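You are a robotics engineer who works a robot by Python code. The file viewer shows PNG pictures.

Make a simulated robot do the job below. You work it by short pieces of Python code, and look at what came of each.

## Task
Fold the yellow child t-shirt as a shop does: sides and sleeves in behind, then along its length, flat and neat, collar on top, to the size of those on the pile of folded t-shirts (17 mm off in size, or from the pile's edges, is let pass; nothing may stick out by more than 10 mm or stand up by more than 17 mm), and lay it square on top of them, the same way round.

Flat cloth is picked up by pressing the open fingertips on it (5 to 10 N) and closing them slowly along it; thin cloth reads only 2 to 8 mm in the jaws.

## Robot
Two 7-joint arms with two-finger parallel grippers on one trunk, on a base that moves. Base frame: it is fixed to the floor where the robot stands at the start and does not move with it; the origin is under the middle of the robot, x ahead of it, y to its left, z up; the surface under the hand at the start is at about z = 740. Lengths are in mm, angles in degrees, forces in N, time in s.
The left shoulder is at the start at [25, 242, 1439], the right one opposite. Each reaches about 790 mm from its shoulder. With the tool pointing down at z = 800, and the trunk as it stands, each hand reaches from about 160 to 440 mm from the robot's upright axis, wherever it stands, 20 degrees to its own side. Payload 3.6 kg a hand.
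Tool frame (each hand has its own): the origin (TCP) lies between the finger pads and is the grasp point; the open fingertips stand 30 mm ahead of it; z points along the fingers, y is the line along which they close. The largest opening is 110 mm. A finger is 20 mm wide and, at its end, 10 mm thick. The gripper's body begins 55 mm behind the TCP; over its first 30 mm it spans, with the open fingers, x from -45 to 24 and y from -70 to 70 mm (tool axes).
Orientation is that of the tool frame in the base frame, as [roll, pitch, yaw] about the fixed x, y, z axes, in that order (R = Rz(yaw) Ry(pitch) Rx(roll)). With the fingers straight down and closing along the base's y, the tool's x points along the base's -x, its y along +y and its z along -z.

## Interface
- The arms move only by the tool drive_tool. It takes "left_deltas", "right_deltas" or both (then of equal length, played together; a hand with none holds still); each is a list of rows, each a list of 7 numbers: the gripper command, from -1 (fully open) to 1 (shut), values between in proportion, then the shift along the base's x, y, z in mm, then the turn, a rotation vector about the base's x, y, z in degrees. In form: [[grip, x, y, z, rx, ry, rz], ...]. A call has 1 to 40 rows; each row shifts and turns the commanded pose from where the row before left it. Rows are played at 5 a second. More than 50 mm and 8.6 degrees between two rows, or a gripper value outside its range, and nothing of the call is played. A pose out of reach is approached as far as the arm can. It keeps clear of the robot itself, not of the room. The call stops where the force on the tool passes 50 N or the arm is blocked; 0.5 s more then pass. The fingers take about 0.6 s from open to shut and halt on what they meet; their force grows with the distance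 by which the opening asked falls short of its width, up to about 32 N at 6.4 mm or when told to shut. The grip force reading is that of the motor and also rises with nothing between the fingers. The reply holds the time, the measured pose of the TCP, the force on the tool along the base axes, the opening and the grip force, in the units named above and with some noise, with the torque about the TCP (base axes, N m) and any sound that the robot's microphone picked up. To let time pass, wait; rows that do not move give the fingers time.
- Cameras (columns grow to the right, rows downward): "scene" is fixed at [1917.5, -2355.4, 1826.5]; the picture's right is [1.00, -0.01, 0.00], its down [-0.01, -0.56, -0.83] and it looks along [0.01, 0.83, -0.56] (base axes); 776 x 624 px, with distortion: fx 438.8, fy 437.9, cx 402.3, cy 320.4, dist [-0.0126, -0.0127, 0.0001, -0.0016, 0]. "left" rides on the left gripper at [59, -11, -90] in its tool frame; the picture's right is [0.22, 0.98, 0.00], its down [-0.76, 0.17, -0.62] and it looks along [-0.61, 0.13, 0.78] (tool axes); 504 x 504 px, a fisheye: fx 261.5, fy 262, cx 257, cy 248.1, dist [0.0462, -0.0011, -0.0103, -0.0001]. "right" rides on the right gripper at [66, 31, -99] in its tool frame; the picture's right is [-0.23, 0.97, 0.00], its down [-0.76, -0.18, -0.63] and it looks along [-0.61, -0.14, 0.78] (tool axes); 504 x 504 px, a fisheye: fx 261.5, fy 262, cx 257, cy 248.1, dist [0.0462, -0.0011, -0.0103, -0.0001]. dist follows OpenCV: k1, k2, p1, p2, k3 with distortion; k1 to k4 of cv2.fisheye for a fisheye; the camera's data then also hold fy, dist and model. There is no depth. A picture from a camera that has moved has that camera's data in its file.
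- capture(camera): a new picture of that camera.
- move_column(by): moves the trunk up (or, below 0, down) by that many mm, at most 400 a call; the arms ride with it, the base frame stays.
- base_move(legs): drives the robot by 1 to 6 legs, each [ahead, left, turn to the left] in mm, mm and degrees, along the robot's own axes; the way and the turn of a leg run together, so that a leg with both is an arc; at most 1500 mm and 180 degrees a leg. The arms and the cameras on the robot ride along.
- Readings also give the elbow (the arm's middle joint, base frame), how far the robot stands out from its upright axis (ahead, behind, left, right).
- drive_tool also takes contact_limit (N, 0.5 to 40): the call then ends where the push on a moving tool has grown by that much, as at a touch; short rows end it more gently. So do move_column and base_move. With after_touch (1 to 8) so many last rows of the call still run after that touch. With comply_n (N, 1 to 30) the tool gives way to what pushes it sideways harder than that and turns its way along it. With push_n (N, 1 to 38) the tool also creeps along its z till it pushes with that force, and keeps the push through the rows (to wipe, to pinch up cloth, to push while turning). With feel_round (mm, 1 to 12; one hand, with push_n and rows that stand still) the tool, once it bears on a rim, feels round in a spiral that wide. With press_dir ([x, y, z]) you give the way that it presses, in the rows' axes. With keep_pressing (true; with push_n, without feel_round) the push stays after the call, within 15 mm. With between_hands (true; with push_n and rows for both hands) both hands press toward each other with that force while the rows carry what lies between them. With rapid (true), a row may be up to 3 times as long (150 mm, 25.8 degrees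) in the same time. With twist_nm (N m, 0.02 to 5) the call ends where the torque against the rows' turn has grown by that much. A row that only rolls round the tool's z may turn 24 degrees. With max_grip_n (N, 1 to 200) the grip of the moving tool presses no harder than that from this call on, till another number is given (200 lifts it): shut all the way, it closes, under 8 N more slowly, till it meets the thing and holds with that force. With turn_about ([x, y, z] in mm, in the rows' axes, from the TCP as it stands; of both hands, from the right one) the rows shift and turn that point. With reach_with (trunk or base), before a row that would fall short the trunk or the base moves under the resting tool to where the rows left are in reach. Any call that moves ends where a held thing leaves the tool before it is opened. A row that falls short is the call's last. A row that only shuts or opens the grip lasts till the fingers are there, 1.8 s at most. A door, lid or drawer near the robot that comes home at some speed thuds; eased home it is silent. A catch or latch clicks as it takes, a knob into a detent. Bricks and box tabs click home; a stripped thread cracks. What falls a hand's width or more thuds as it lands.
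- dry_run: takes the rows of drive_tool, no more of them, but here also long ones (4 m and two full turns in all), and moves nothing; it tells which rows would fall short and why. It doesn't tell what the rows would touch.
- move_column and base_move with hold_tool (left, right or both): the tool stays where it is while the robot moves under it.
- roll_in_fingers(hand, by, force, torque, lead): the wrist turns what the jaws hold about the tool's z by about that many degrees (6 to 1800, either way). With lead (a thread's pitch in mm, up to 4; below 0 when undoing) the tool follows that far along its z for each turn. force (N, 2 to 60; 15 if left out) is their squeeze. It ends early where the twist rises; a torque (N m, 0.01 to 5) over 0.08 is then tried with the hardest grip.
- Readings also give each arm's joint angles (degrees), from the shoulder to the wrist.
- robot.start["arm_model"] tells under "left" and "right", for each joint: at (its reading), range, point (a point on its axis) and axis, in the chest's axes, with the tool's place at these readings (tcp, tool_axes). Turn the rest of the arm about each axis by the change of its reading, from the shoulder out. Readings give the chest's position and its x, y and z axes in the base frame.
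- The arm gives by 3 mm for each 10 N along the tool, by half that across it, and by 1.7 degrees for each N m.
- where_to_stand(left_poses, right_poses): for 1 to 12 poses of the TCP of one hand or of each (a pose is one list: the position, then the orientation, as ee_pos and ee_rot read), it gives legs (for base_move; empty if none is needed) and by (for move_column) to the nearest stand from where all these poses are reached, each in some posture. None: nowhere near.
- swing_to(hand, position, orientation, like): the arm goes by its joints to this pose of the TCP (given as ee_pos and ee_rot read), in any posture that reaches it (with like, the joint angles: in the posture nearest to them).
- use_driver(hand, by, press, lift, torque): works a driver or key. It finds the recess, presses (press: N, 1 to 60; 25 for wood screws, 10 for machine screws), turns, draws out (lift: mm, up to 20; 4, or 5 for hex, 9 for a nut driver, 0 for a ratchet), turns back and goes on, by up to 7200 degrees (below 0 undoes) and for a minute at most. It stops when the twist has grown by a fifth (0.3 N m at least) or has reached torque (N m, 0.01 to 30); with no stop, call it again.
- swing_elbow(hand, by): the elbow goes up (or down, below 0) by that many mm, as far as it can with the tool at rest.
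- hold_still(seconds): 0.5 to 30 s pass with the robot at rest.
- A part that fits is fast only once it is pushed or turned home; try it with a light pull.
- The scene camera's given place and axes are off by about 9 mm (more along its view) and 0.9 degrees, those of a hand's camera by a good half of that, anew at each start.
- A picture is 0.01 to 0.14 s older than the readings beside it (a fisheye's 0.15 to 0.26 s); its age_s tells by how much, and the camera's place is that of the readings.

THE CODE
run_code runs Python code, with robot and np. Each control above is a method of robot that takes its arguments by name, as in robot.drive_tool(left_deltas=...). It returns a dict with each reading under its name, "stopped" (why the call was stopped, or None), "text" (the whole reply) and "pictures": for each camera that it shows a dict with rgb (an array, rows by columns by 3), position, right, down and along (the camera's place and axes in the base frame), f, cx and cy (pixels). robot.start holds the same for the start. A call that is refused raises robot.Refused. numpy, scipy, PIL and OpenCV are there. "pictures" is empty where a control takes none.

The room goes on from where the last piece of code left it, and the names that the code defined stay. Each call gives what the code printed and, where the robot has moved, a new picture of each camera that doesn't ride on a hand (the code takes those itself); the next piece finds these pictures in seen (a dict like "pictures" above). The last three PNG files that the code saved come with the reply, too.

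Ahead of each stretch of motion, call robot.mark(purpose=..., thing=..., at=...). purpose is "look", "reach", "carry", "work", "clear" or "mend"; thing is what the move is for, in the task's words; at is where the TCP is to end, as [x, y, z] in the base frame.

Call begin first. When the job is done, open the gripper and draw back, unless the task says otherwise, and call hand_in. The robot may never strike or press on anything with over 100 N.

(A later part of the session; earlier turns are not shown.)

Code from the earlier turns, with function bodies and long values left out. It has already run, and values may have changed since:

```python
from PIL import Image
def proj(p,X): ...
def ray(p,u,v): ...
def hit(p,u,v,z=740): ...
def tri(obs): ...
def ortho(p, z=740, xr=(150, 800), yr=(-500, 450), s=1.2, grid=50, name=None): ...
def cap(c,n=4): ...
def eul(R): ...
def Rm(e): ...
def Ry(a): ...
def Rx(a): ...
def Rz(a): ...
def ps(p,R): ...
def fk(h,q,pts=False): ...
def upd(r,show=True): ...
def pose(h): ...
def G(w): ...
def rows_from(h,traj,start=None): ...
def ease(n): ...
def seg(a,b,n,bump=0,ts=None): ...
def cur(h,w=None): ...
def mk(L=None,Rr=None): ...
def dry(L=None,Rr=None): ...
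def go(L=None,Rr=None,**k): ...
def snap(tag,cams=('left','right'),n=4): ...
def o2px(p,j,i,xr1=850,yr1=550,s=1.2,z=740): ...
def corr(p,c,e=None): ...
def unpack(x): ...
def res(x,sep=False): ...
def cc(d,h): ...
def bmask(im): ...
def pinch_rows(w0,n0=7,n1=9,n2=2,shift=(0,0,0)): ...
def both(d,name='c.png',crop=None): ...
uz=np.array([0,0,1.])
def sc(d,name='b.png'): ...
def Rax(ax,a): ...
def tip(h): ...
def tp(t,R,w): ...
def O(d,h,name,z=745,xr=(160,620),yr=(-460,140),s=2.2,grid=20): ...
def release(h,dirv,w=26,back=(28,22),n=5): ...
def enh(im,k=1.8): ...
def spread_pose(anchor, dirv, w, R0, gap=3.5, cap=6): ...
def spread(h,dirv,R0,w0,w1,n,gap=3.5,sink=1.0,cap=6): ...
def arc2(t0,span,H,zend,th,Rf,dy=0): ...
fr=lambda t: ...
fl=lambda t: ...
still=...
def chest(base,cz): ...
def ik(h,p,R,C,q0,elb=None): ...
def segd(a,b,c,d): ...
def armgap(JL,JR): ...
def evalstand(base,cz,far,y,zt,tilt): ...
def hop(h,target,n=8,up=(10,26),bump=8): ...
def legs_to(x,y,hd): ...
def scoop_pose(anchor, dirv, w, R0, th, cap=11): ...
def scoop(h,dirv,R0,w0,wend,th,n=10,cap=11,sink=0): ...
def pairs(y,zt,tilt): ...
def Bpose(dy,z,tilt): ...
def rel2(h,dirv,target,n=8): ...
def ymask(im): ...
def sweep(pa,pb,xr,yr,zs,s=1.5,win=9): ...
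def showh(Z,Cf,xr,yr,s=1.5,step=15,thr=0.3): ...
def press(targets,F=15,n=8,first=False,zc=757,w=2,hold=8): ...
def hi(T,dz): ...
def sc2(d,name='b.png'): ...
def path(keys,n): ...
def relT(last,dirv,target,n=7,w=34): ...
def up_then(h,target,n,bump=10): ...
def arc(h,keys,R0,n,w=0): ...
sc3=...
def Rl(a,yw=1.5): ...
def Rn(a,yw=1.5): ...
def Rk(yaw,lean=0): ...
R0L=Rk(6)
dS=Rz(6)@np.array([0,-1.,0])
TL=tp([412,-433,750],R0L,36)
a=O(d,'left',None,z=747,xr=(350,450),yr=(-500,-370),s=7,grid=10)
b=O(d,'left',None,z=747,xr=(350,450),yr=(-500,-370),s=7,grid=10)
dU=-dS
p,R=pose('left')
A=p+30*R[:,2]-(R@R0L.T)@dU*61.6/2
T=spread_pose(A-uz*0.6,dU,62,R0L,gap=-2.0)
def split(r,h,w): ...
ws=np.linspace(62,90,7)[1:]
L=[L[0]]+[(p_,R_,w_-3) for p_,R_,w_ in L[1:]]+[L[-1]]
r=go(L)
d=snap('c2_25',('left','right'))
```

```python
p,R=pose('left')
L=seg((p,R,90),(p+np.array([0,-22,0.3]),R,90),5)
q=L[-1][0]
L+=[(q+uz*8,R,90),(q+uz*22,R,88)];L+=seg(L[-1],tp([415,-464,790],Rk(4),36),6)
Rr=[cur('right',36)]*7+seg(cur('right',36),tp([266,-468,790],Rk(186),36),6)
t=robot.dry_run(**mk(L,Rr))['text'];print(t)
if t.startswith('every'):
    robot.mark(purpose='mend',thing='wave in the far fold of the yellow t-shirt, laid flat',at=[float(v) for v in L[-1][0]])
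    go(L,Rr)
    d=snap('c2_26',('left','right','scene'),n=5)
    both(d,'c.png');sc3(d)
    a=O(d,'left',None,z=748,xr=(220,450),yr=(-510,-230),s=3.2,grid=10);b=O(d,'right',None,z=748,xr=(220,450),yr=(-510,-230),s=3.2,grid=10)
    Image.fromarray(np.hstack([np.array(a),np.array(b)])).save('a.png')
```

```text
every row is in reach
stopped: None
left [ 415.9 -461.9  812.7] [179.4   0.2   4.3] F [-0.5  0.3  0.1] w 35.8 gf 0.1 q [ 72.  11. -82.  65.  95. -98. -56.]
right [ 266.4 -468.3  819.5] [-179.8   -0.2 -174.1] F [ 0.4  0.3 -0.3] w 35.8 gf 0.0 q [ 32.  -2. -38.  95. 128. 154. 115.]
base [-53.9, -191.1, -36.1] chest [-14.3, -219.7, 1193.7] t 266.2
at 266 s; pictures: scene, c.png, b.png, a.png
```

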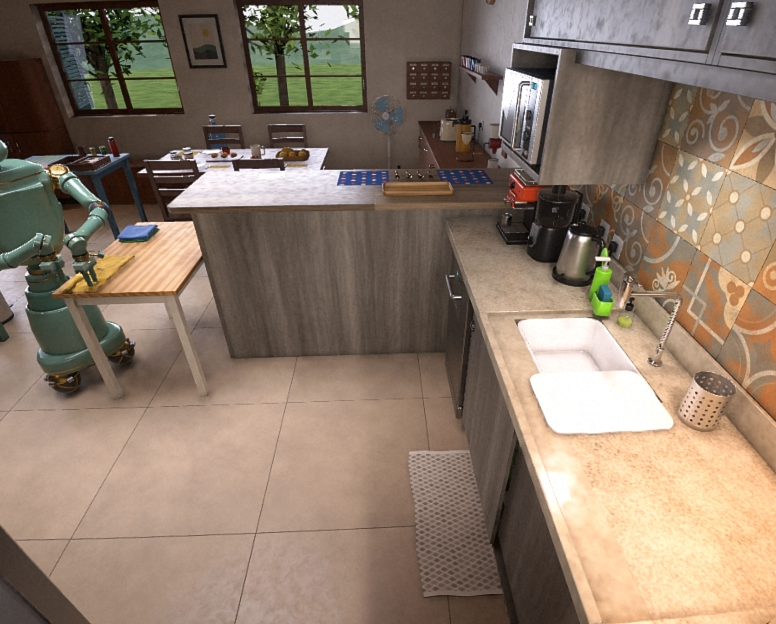

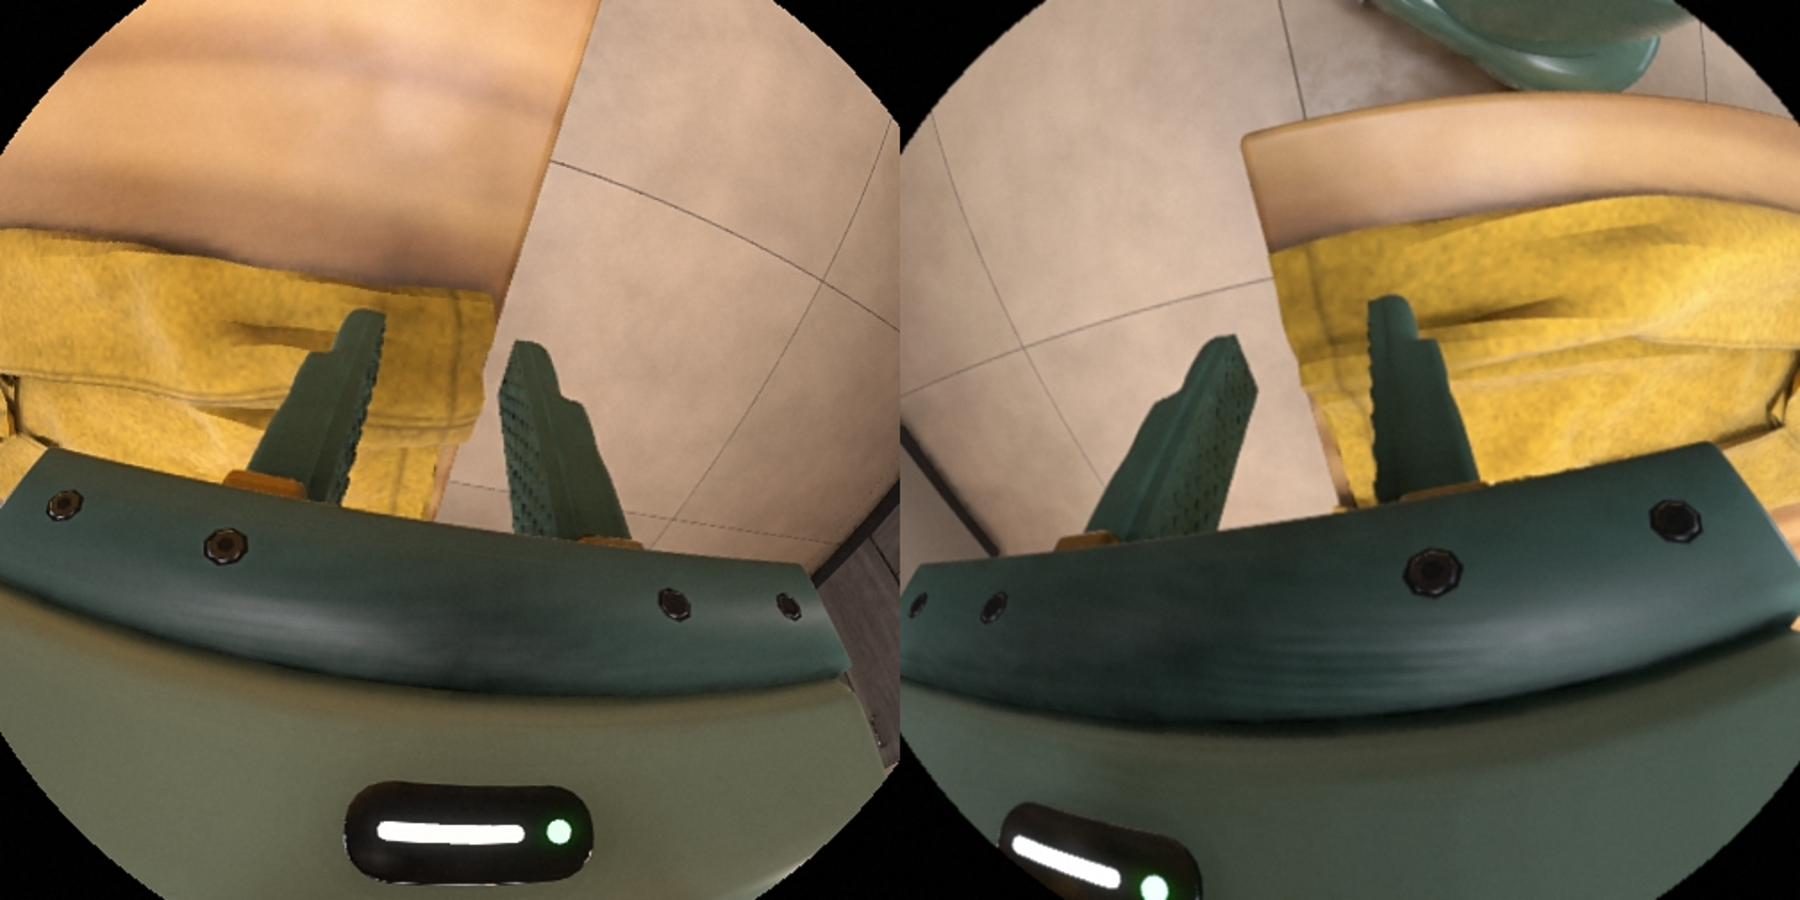

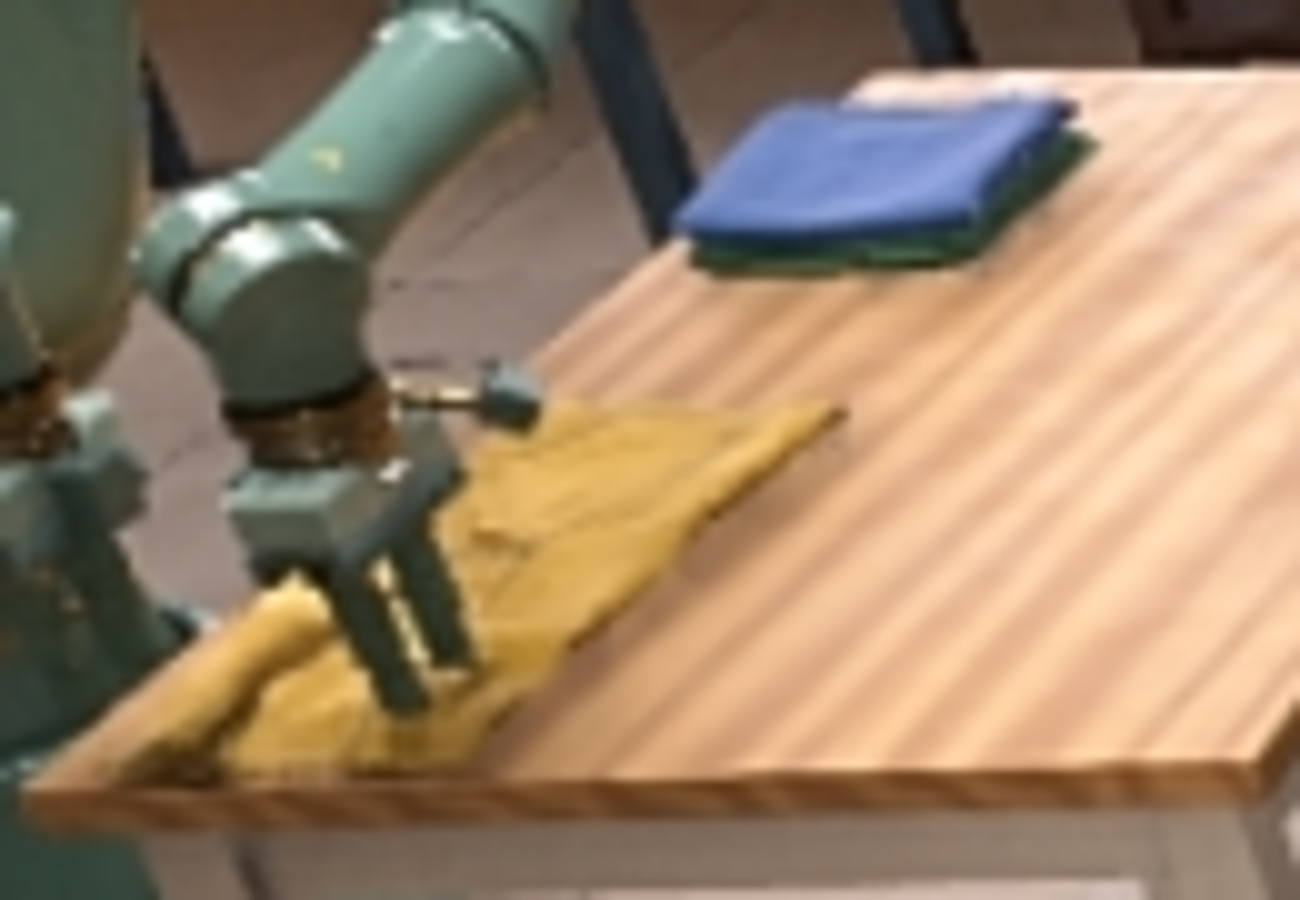

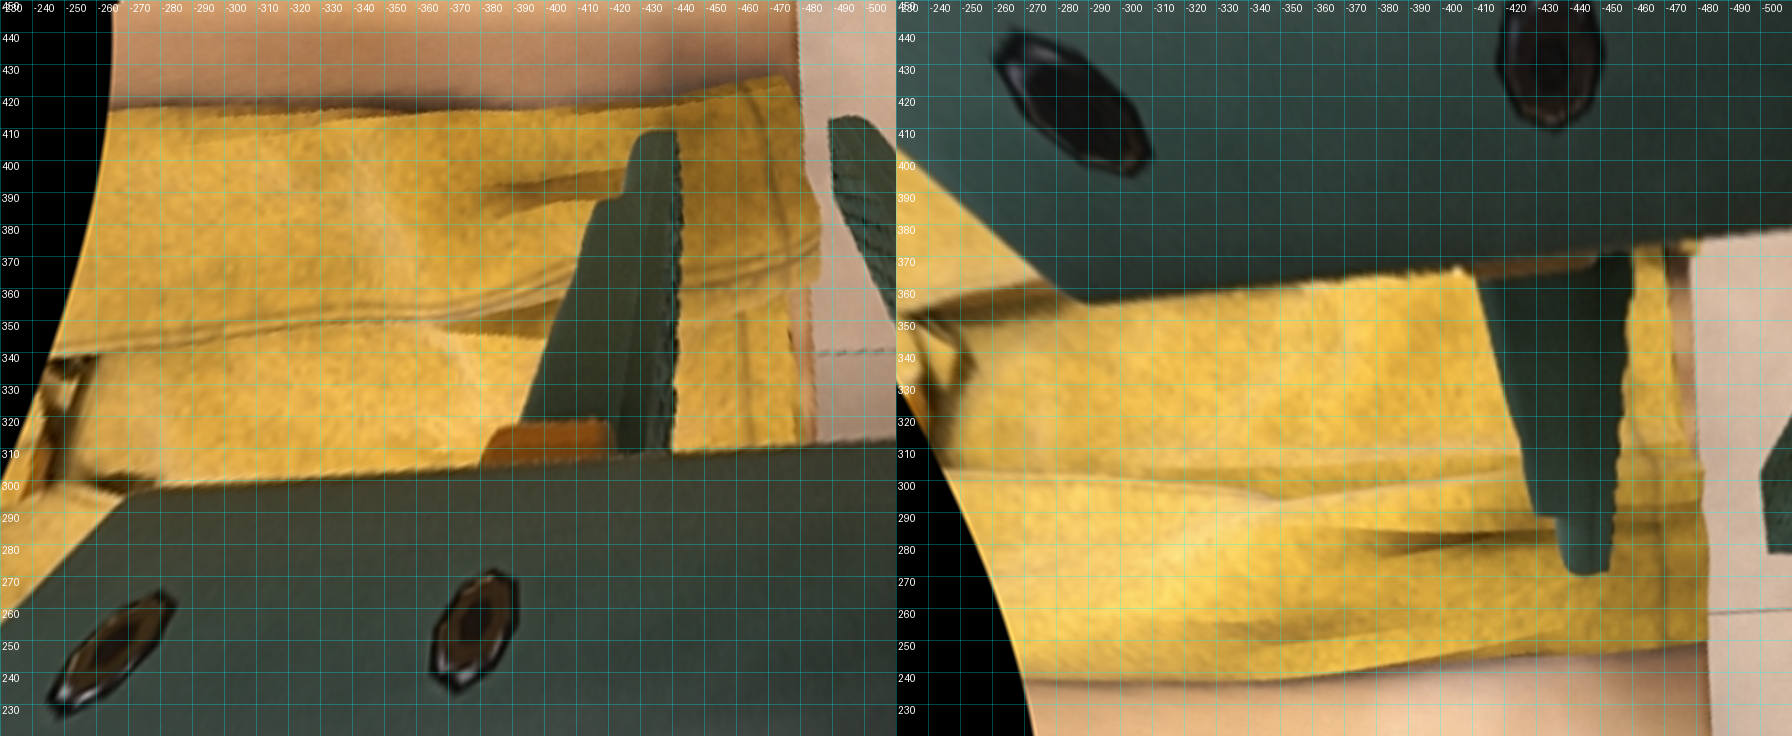

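```python
R0R=Rk(183);dS=Rz(3)@np.array([0,-1.,0])
TR=spread_pose([286,-292,749],dS,8,R0R,gap=2.0)
Rr=seg(cur('right'),hi(TR,34),7,bump=8)+[hi(TR,18),hi(TR,7),TR]
t=robot.dry_run(**mk(None,Rr))['text'];print(t)
if t.startswith('every'):
    robot.mark(purpose='work',thing='near side flap of the yellow t-shirt, smoothed flat',at=[float(v) for v in TR[0]])
    upd(robot.drive_tool(**mk(None,Rr)),False)
    upd(robot.drive_tool(right_deltas=still(8,4),push_n=7));print(tip('right'))
    d0=snap('c2_27',('right',))
    Rr=spread('right',dS,R0R,8,106,12,gap=2.5,sink=0.5)
    r=go(None,Rr);print(split(r,'right',106))
    d=snap('c2_28',('left','right','scene'),n=5)
    both(d,'c.png');sc3(d)
    a=O(d0,'right',None,z=748,xr=(220,400),yr=(-470,-190),s=3.2,grid=10);b=O(d,'right',None,z=748,xr=(220,400),yr=(-470,-190),s=3.2,grid=10)
    Image.fromarray(np.hstack([np.array(a),np.array(b)])).save('a.png')
```

```text
every row is in reach
stopped: None
left [ 414.9 -461.7  813.6] [179.4   0.2   4.3] F [-0.4  0.  -0.1] w 35.8 gf 0.1 q [ 72.  11. -82.  65.  95. -98. -56.]
right [ 286.  -292.3  777.6] [-174.2    0.1 -176.8] F [-0.5  0.8  7.5] w 7.6 gf 0.1 q [ 38. -14. -69.  78. 150. 131. 164.]
base [-53.9, -191.1, -36.1] chest [-14.6, -219.5, 1193.3] t 270.6
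[ 286.2 -295.3  747.8]
stopped: None
left [ 415.1 -461.8  813.5] [179.4   0.2   4.3] F [-0.3  0.   0.2] w 35.8 gf 0.1 q [ 72.  11. -82.  65.  95. -98. -56.]
right [ 287.9 -343.6  777.7] [-179.2    0.3 -177.1] F [1.  1.6 4.2] w 106.4 gf 0.2 q [ 32. -11. -55.  82. 144. 132. 150.]
base [-53.9, -191.1, -36.1] chest [-14.3, -219.5, 1194.3] t 273.5
('load on +y finger', np.float64(3.4), 'on -y finger', np.float64(0.8))
at 274 s; pictures: scene, c.png, b.png, a.png
```

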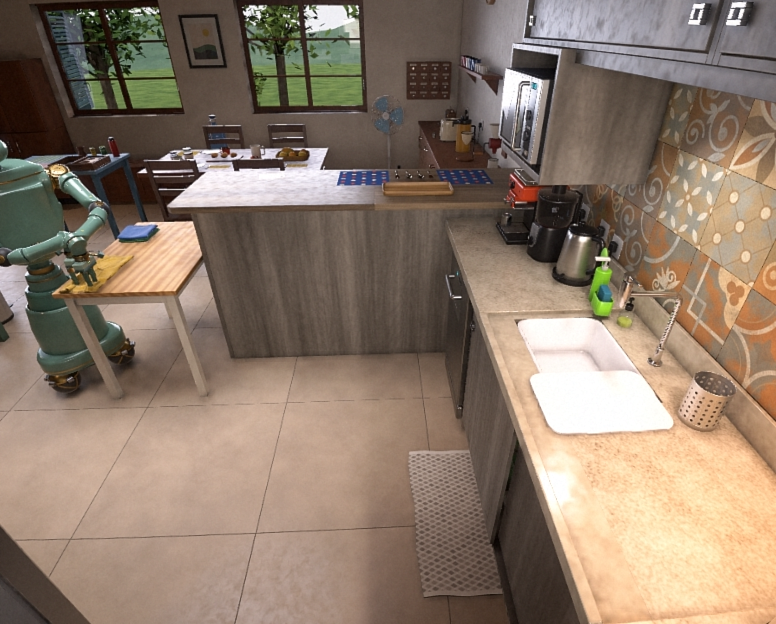

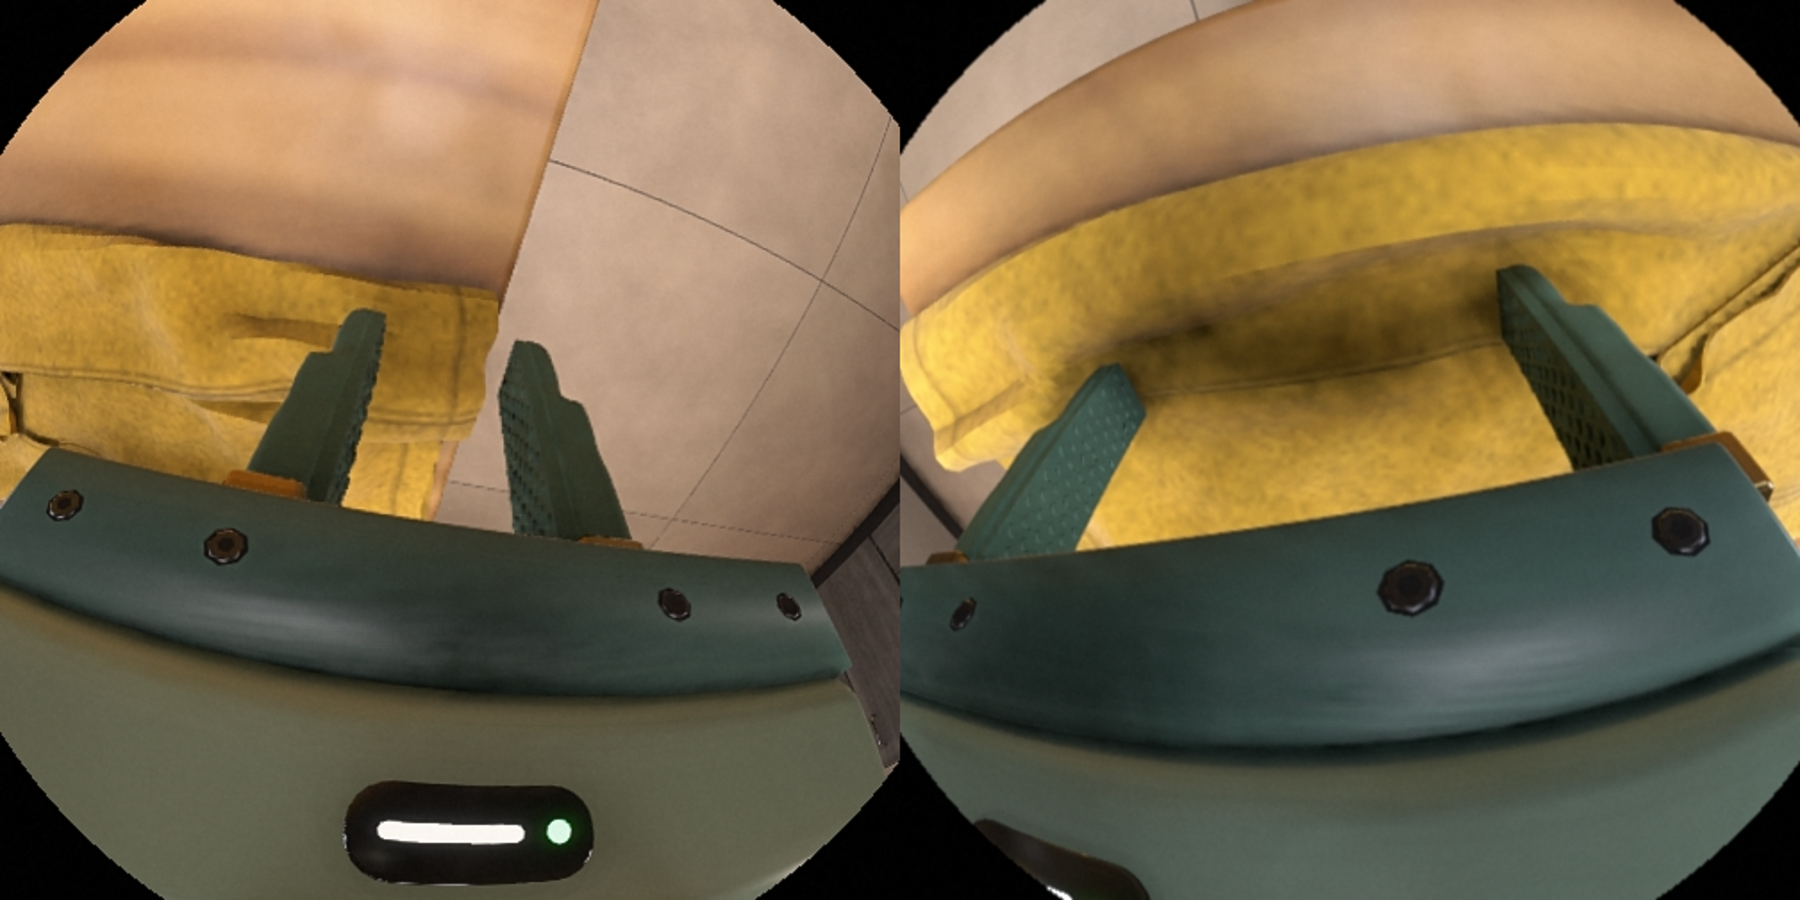

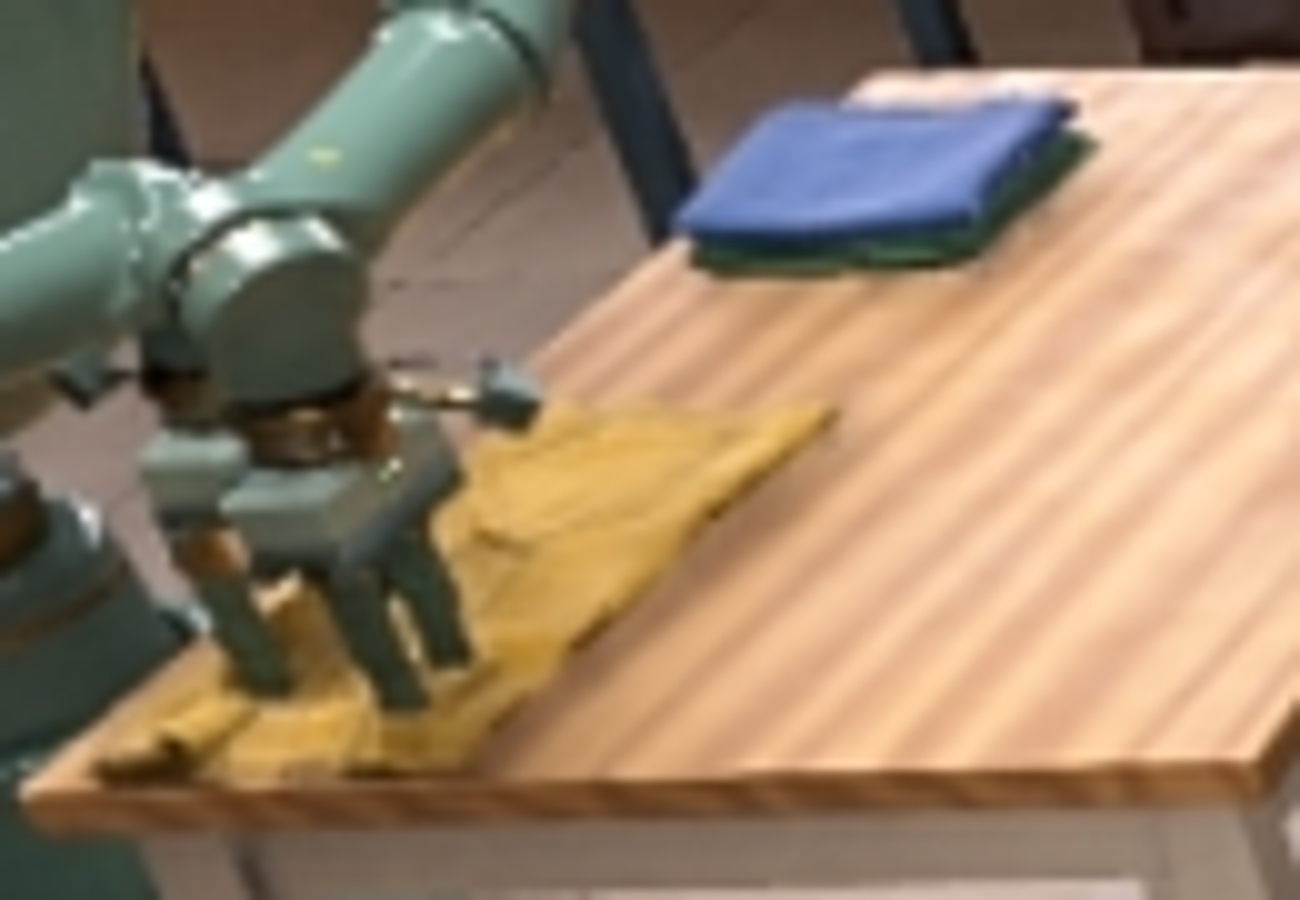

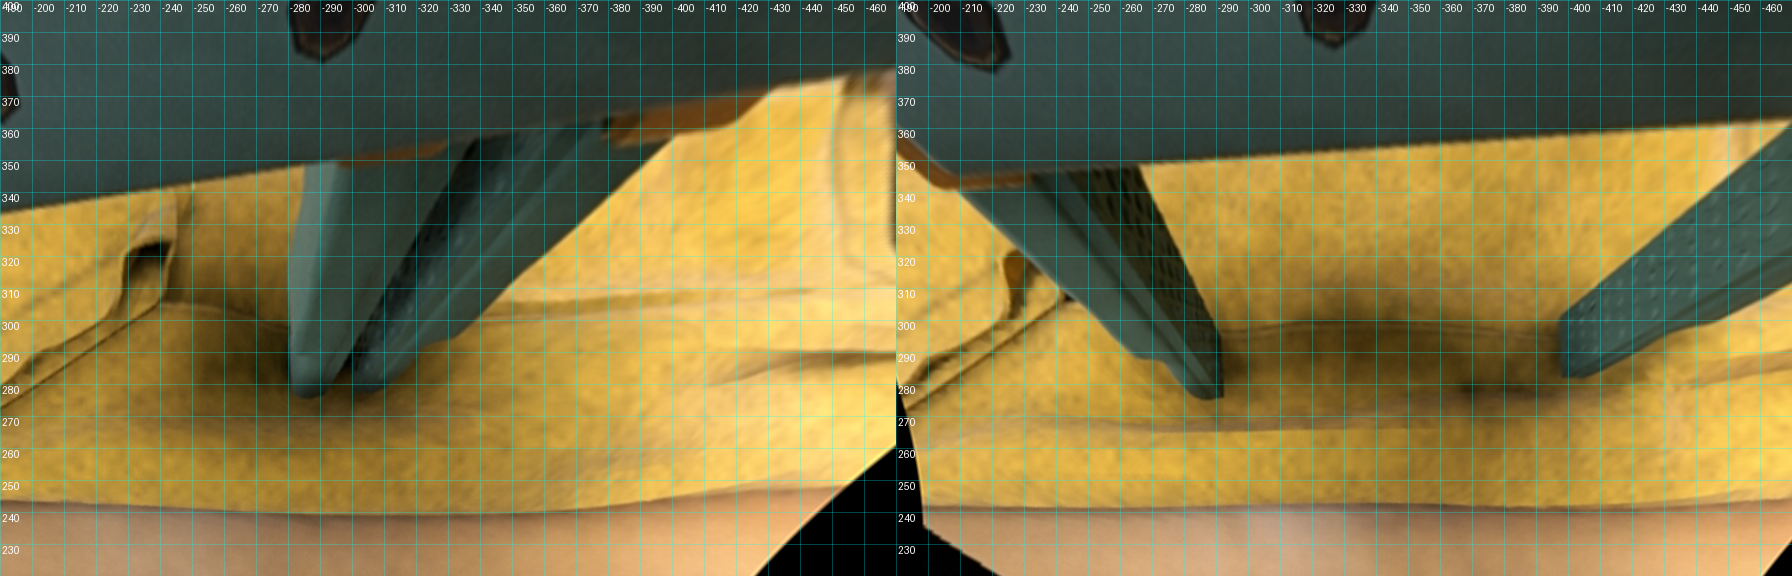

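```python
TR=spread_pose([253,-306,749],dS,8,R0R,gap=2.0)
Rr=hop('right',TR,n=6,up=(10,24),bump=4)
t=robot.dry_run(**mk(None,Rr))['text'];print(t)
if t.startswith('every'):
    robot.mark(purpose='work',thing='near fold of the yellow t-shirt, smoothed flat',at=[float(v) for v in TR[0]])
    upd(robot.drive_tool(**mk(None,Rr)),False)
    upd(robot.drive_tool(right_deltas=still(8,4),push_n=9));print(tip('right'))
    Rr=spread('right',dS,R0R,8,108,12,gap=2.0,sink=0.8)
    r=go(None,Rr);print(split(r,'right',106))
    p,R=pose('right')
    Rr=[(p+uz*8,R,108),(p+uz*22,R,104)];Rr+=seg(Rr[-1],tp([260,-466,790],Rk(184),36),7,bump=6)
    robot.mark(purpose='reach',thing='hem corners of the yellow t-shirt',at=[float(v) for v in Rr[-1][0]])
    go(None,Rr)
    d=snap('c2_29',('left','right','scene'),n=5)
    both(d,'c.png');sc3(d)
    a=O(d,'left',None,z=748,xr=(220,450),yr=(-510,-230),s=3.2,grid=10);b=O(d,'right',None,z=748,xr=(220,450),yr=(-510,-230),s=3.2,grid=10)
    Image.fromarray(np.hstack([np.array(a),np.array(b)])).save('a.png')
```

```text
every row is in reach
stopped: None
left [ 414.9 -461.9  813.6] [179.4   0.2   4.3] F [-0.5 -0.1  0. ] w 35.8 gf 0.1 q [ 72.  11. -82.  65.  95. -98. -56.]
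right [ 253.8 -307.   778.3] [-173.8    0.1 -177.2] F [ 0.8 -1.4  9.2] w 8.1 gf 0.0 q [ 30. -10. -65.  88. 137. 140. 155.]
base [-53.9, -191.2, -36.1] chest [-14.7, -219.6, 1194.1] t 276.9
[ 254.  -310.2  748.5]
stopped: None
left [ 415.  -461.7  813.7] [179.4   0.2   4.3] F [-0.6  0.   0. ] w 35.8 gf 0.0 q [ 72.  11. -82.  65.  95. -98. -56.]
right [ 255.9 -358.5  777.8] [-179.5   -0.4 -176.9] F [0.3 2.6 8.7] w 107.5 gf 0.1 q [ 28.  -6. -54.  91. 140. 138. 145.]
base [-53.9, -191.1, -36.1] chest [-14.5, -219.4, 1194.1] t 279.6
('load on +y finger', np.float64(6.6), 'on -y finger', np.float64(2.1))
stopped: None
left [ 415.2 -461.9  813.5] [179.4   0.2   4.3] F [-0.7  0.   0.1] w 35.8 gf 0.1 q [ 72.  11. -82.  65.  95. -98. -56.]
right [ 259.7 -467.8  817. ] [-179.2   -0.3 -176. ] F [ 0.6  0.2 -0.1] w 35.6 gf 0.1 q [ 36.   5. -47.  97. 146. 146. 133.]
base [-53.9, -191.1, -36.1] chest [-14.3, -219.6, 1194.4] t 282.0
at 282 s; pictures: scene, c.png, b.png, a.png
```

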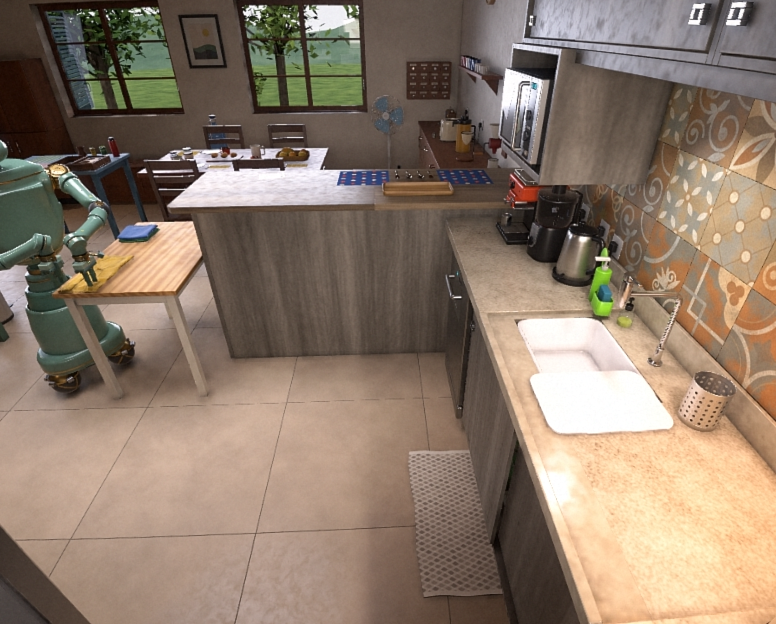

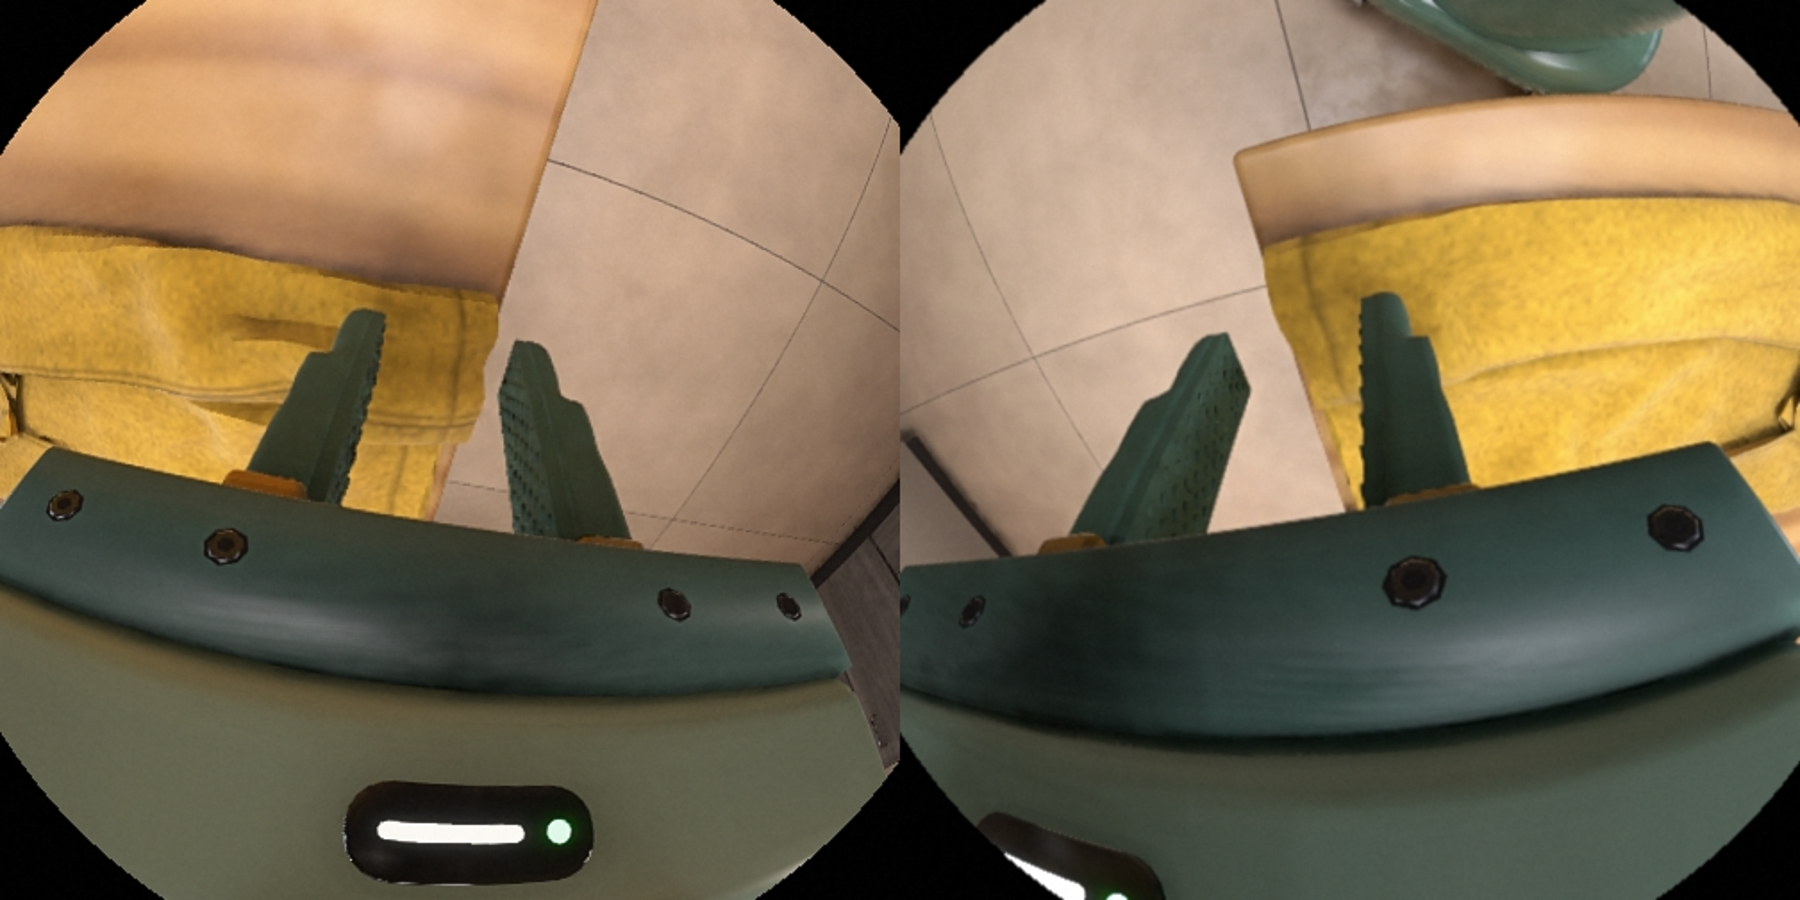

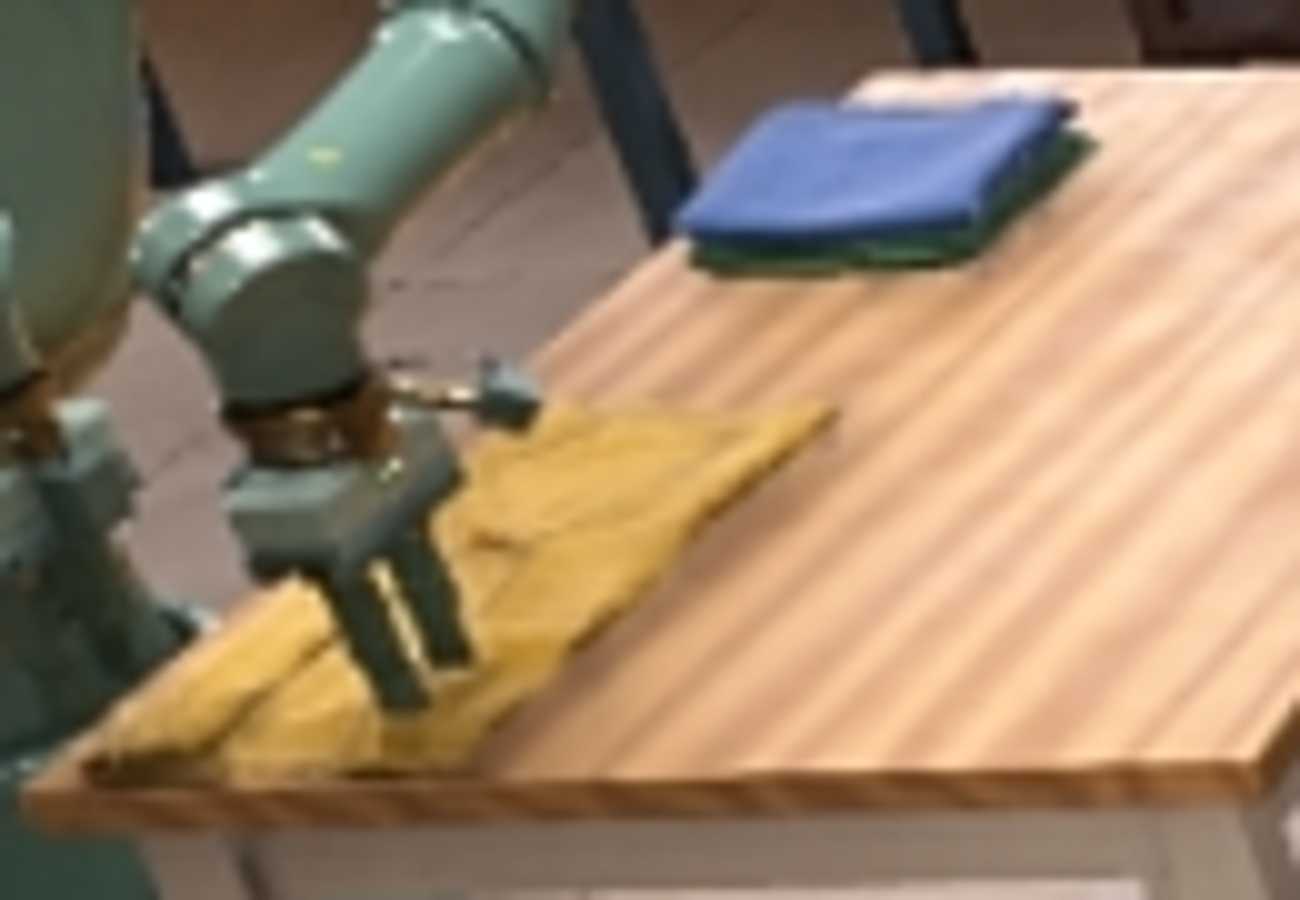

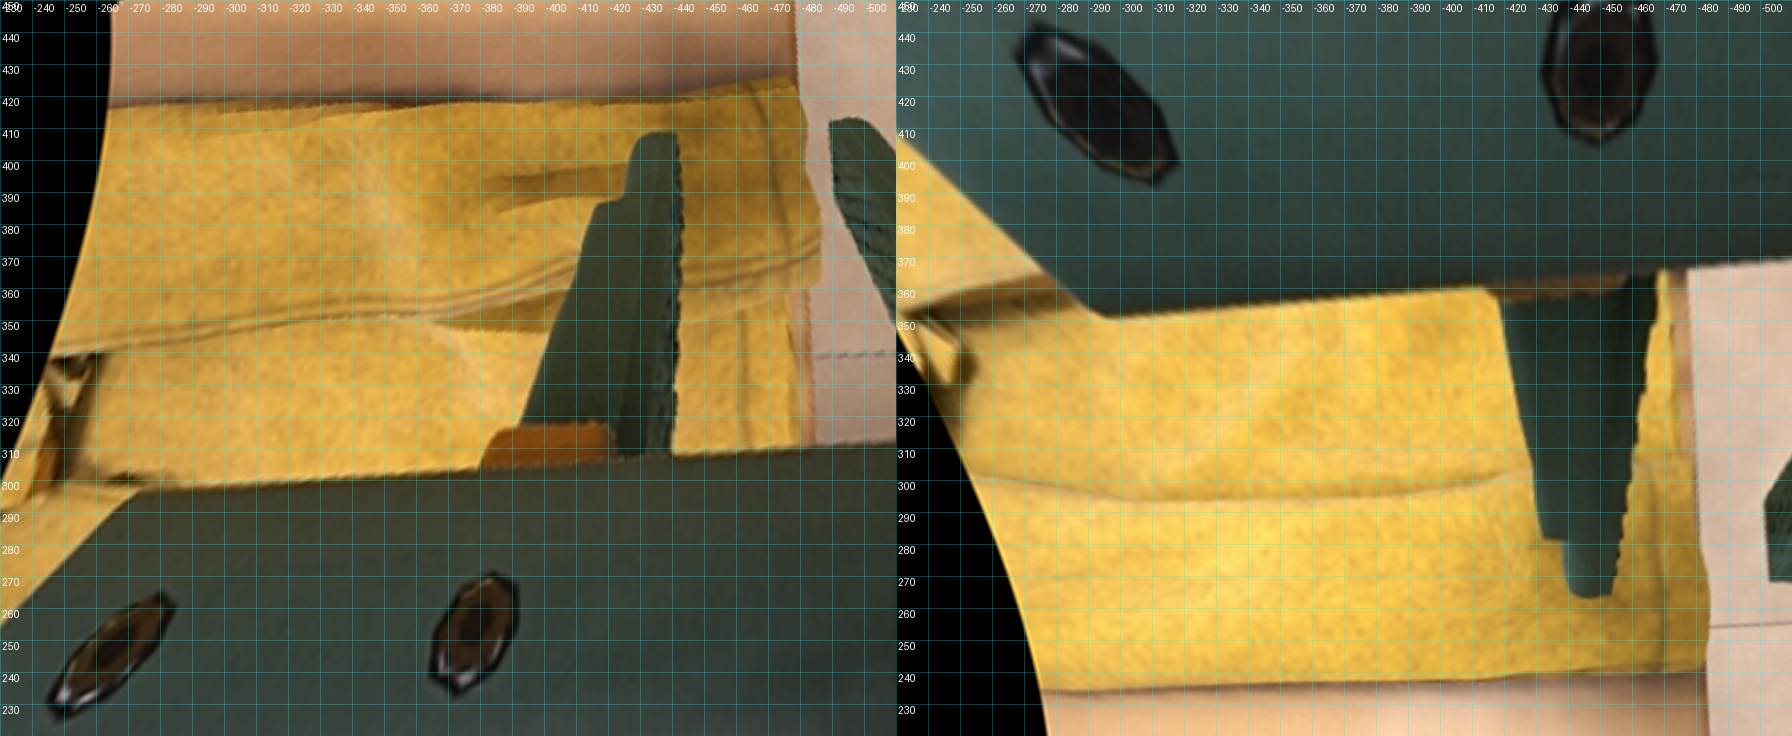

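```python
RFc=Rk(2);RNc=Rk(182);dH=Rz(2)@np.array([0,-1.,0])
TL=scoop_pose([412,-449.5,748.5],dH,36,RFc,3.5);TR=scoop_pose([251.5,-452.5,748.5],dH,36,RNc,3.5)
L=seg(cur('left'),hi(TL,8),4)+[hi(TL,3),TL];Rr=seg(cur('right'),hi(TR,8),4)+[hi(TR,3),TR]
t=robot.dry_run(**mk(L,Rr))['text'];print(t)
robot.mark(purpose='reach',thing='hem corners of the yellow t-shirt',at=[float(v) for v in TL[0]])
upd(robot.drive_tool(**mk(L,Rr)),False)
r=upd(robot.drive_tool(left_deltas=still(36,5),right_deltas=still(36,5),push_n=6))
print(tip('left'),tip('right'),split(r,'left',36),split(r,'right',36))
d=snap('c2_30',('left','right'))
both(d,'c.png',crop=(90,330,90,420))
```

```text
every row is in reach
stopped: None
left [ 413.4 -469.9  772.8] [-175.1    0.     1.8] F [-0.6 -0.5  6.6] w 35.8 gf 0.0 q [ 70.   2. -83.  47.  93. -96. -66.]
right [ 252.5 -472.6  774.2] [ 175.4    0.5 -178.2] F [ 0.9 -0.5  5.6] w 35.6 gf 0.1 q [ 27.   1. -36.  92. 146. 136. 130.]
base [-53.9, -191.2, -36.1] chest [-15.2, -219.3, 1194.4] t 285.0
[ 413.3 -467.3  742.9] [ 252.7 -470.2  744.3] ('load on +y finger', np.float64(6.2), 'on -y finger', np.float64(0.4)) ('load on +y finger', np.float64(5.1), 'on -y finger', np.float64(0.5))
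at 285 s; pictures: scene, c.png
```

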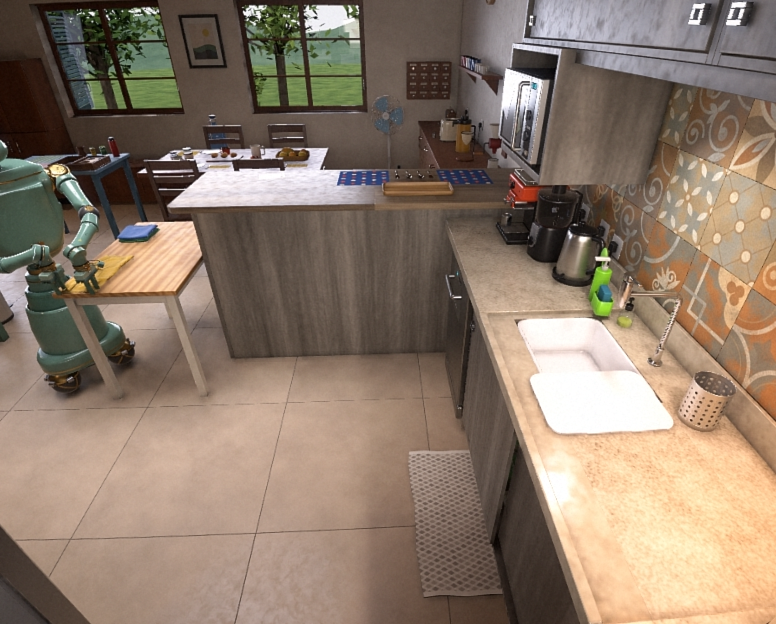

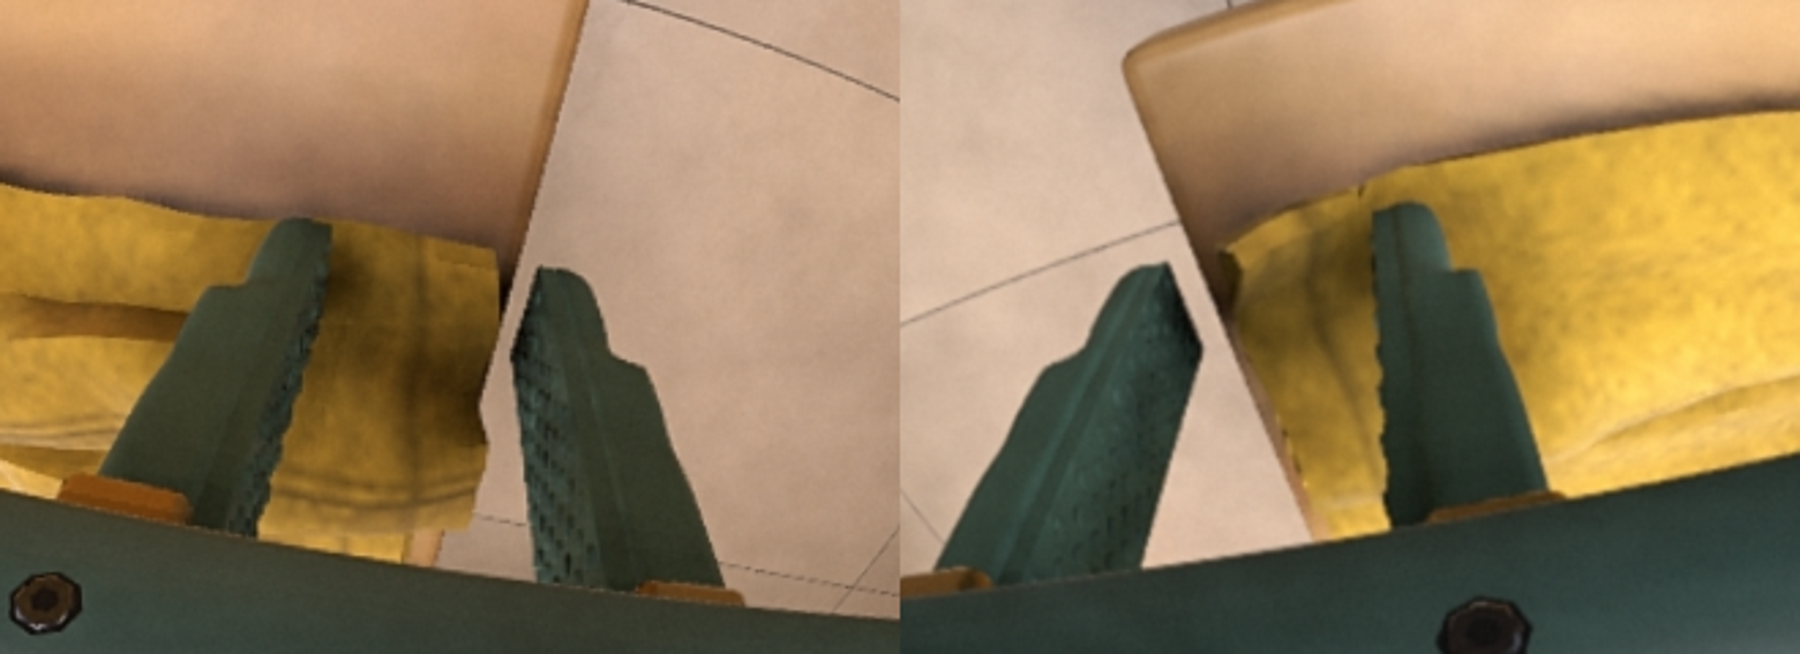

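```python
L=scoop('left',dH,RFc,36,4,3.2,n=8);Rr=scoop('right',dH,RNc,36,4,3.2,n=8)
robot.mark(purpose='work',thing='hem corners of the yellow t-shirt, pinched up',at=[float(v) for v in L[-1][0]])
r=go(L,Rr)
d=snap('c2_31',('left','right'))
both(d,'c.png',crop=(90,330,90,420))
print(tip('left'),tip('right'))
```

```text
stopped: stopped in row 10 (left hand): the force on the tool passed its limit at 52 N (the readings are from after the stop); the commanded pose is now the measured one
left [ 413.1 -470.4  775.4] [-173.    -0.6    2.9] F [-0.9  1.   1.8] w 3.9 gf 10.6 q [ 70.  -1. -83.  43.  94. -99. -65.]
right [ 253.3 -460.9  776.5] [ 169.4   -0.1 -177.7] F [0.3 0.5 1.8] w 3.9 gf 20.8 q [ 26.  -2. -31.  91. 146. 139. 125.]
base [-54.4, -188.5, -35.9] chest [-14.1, -218.1, 1194.2] t 287.2
[ 413.2 -466.7  745.6] [ 253.  -455.4  747. ]
at 287 s; hardest force stop 52 N; pictures: scene, c.png
```

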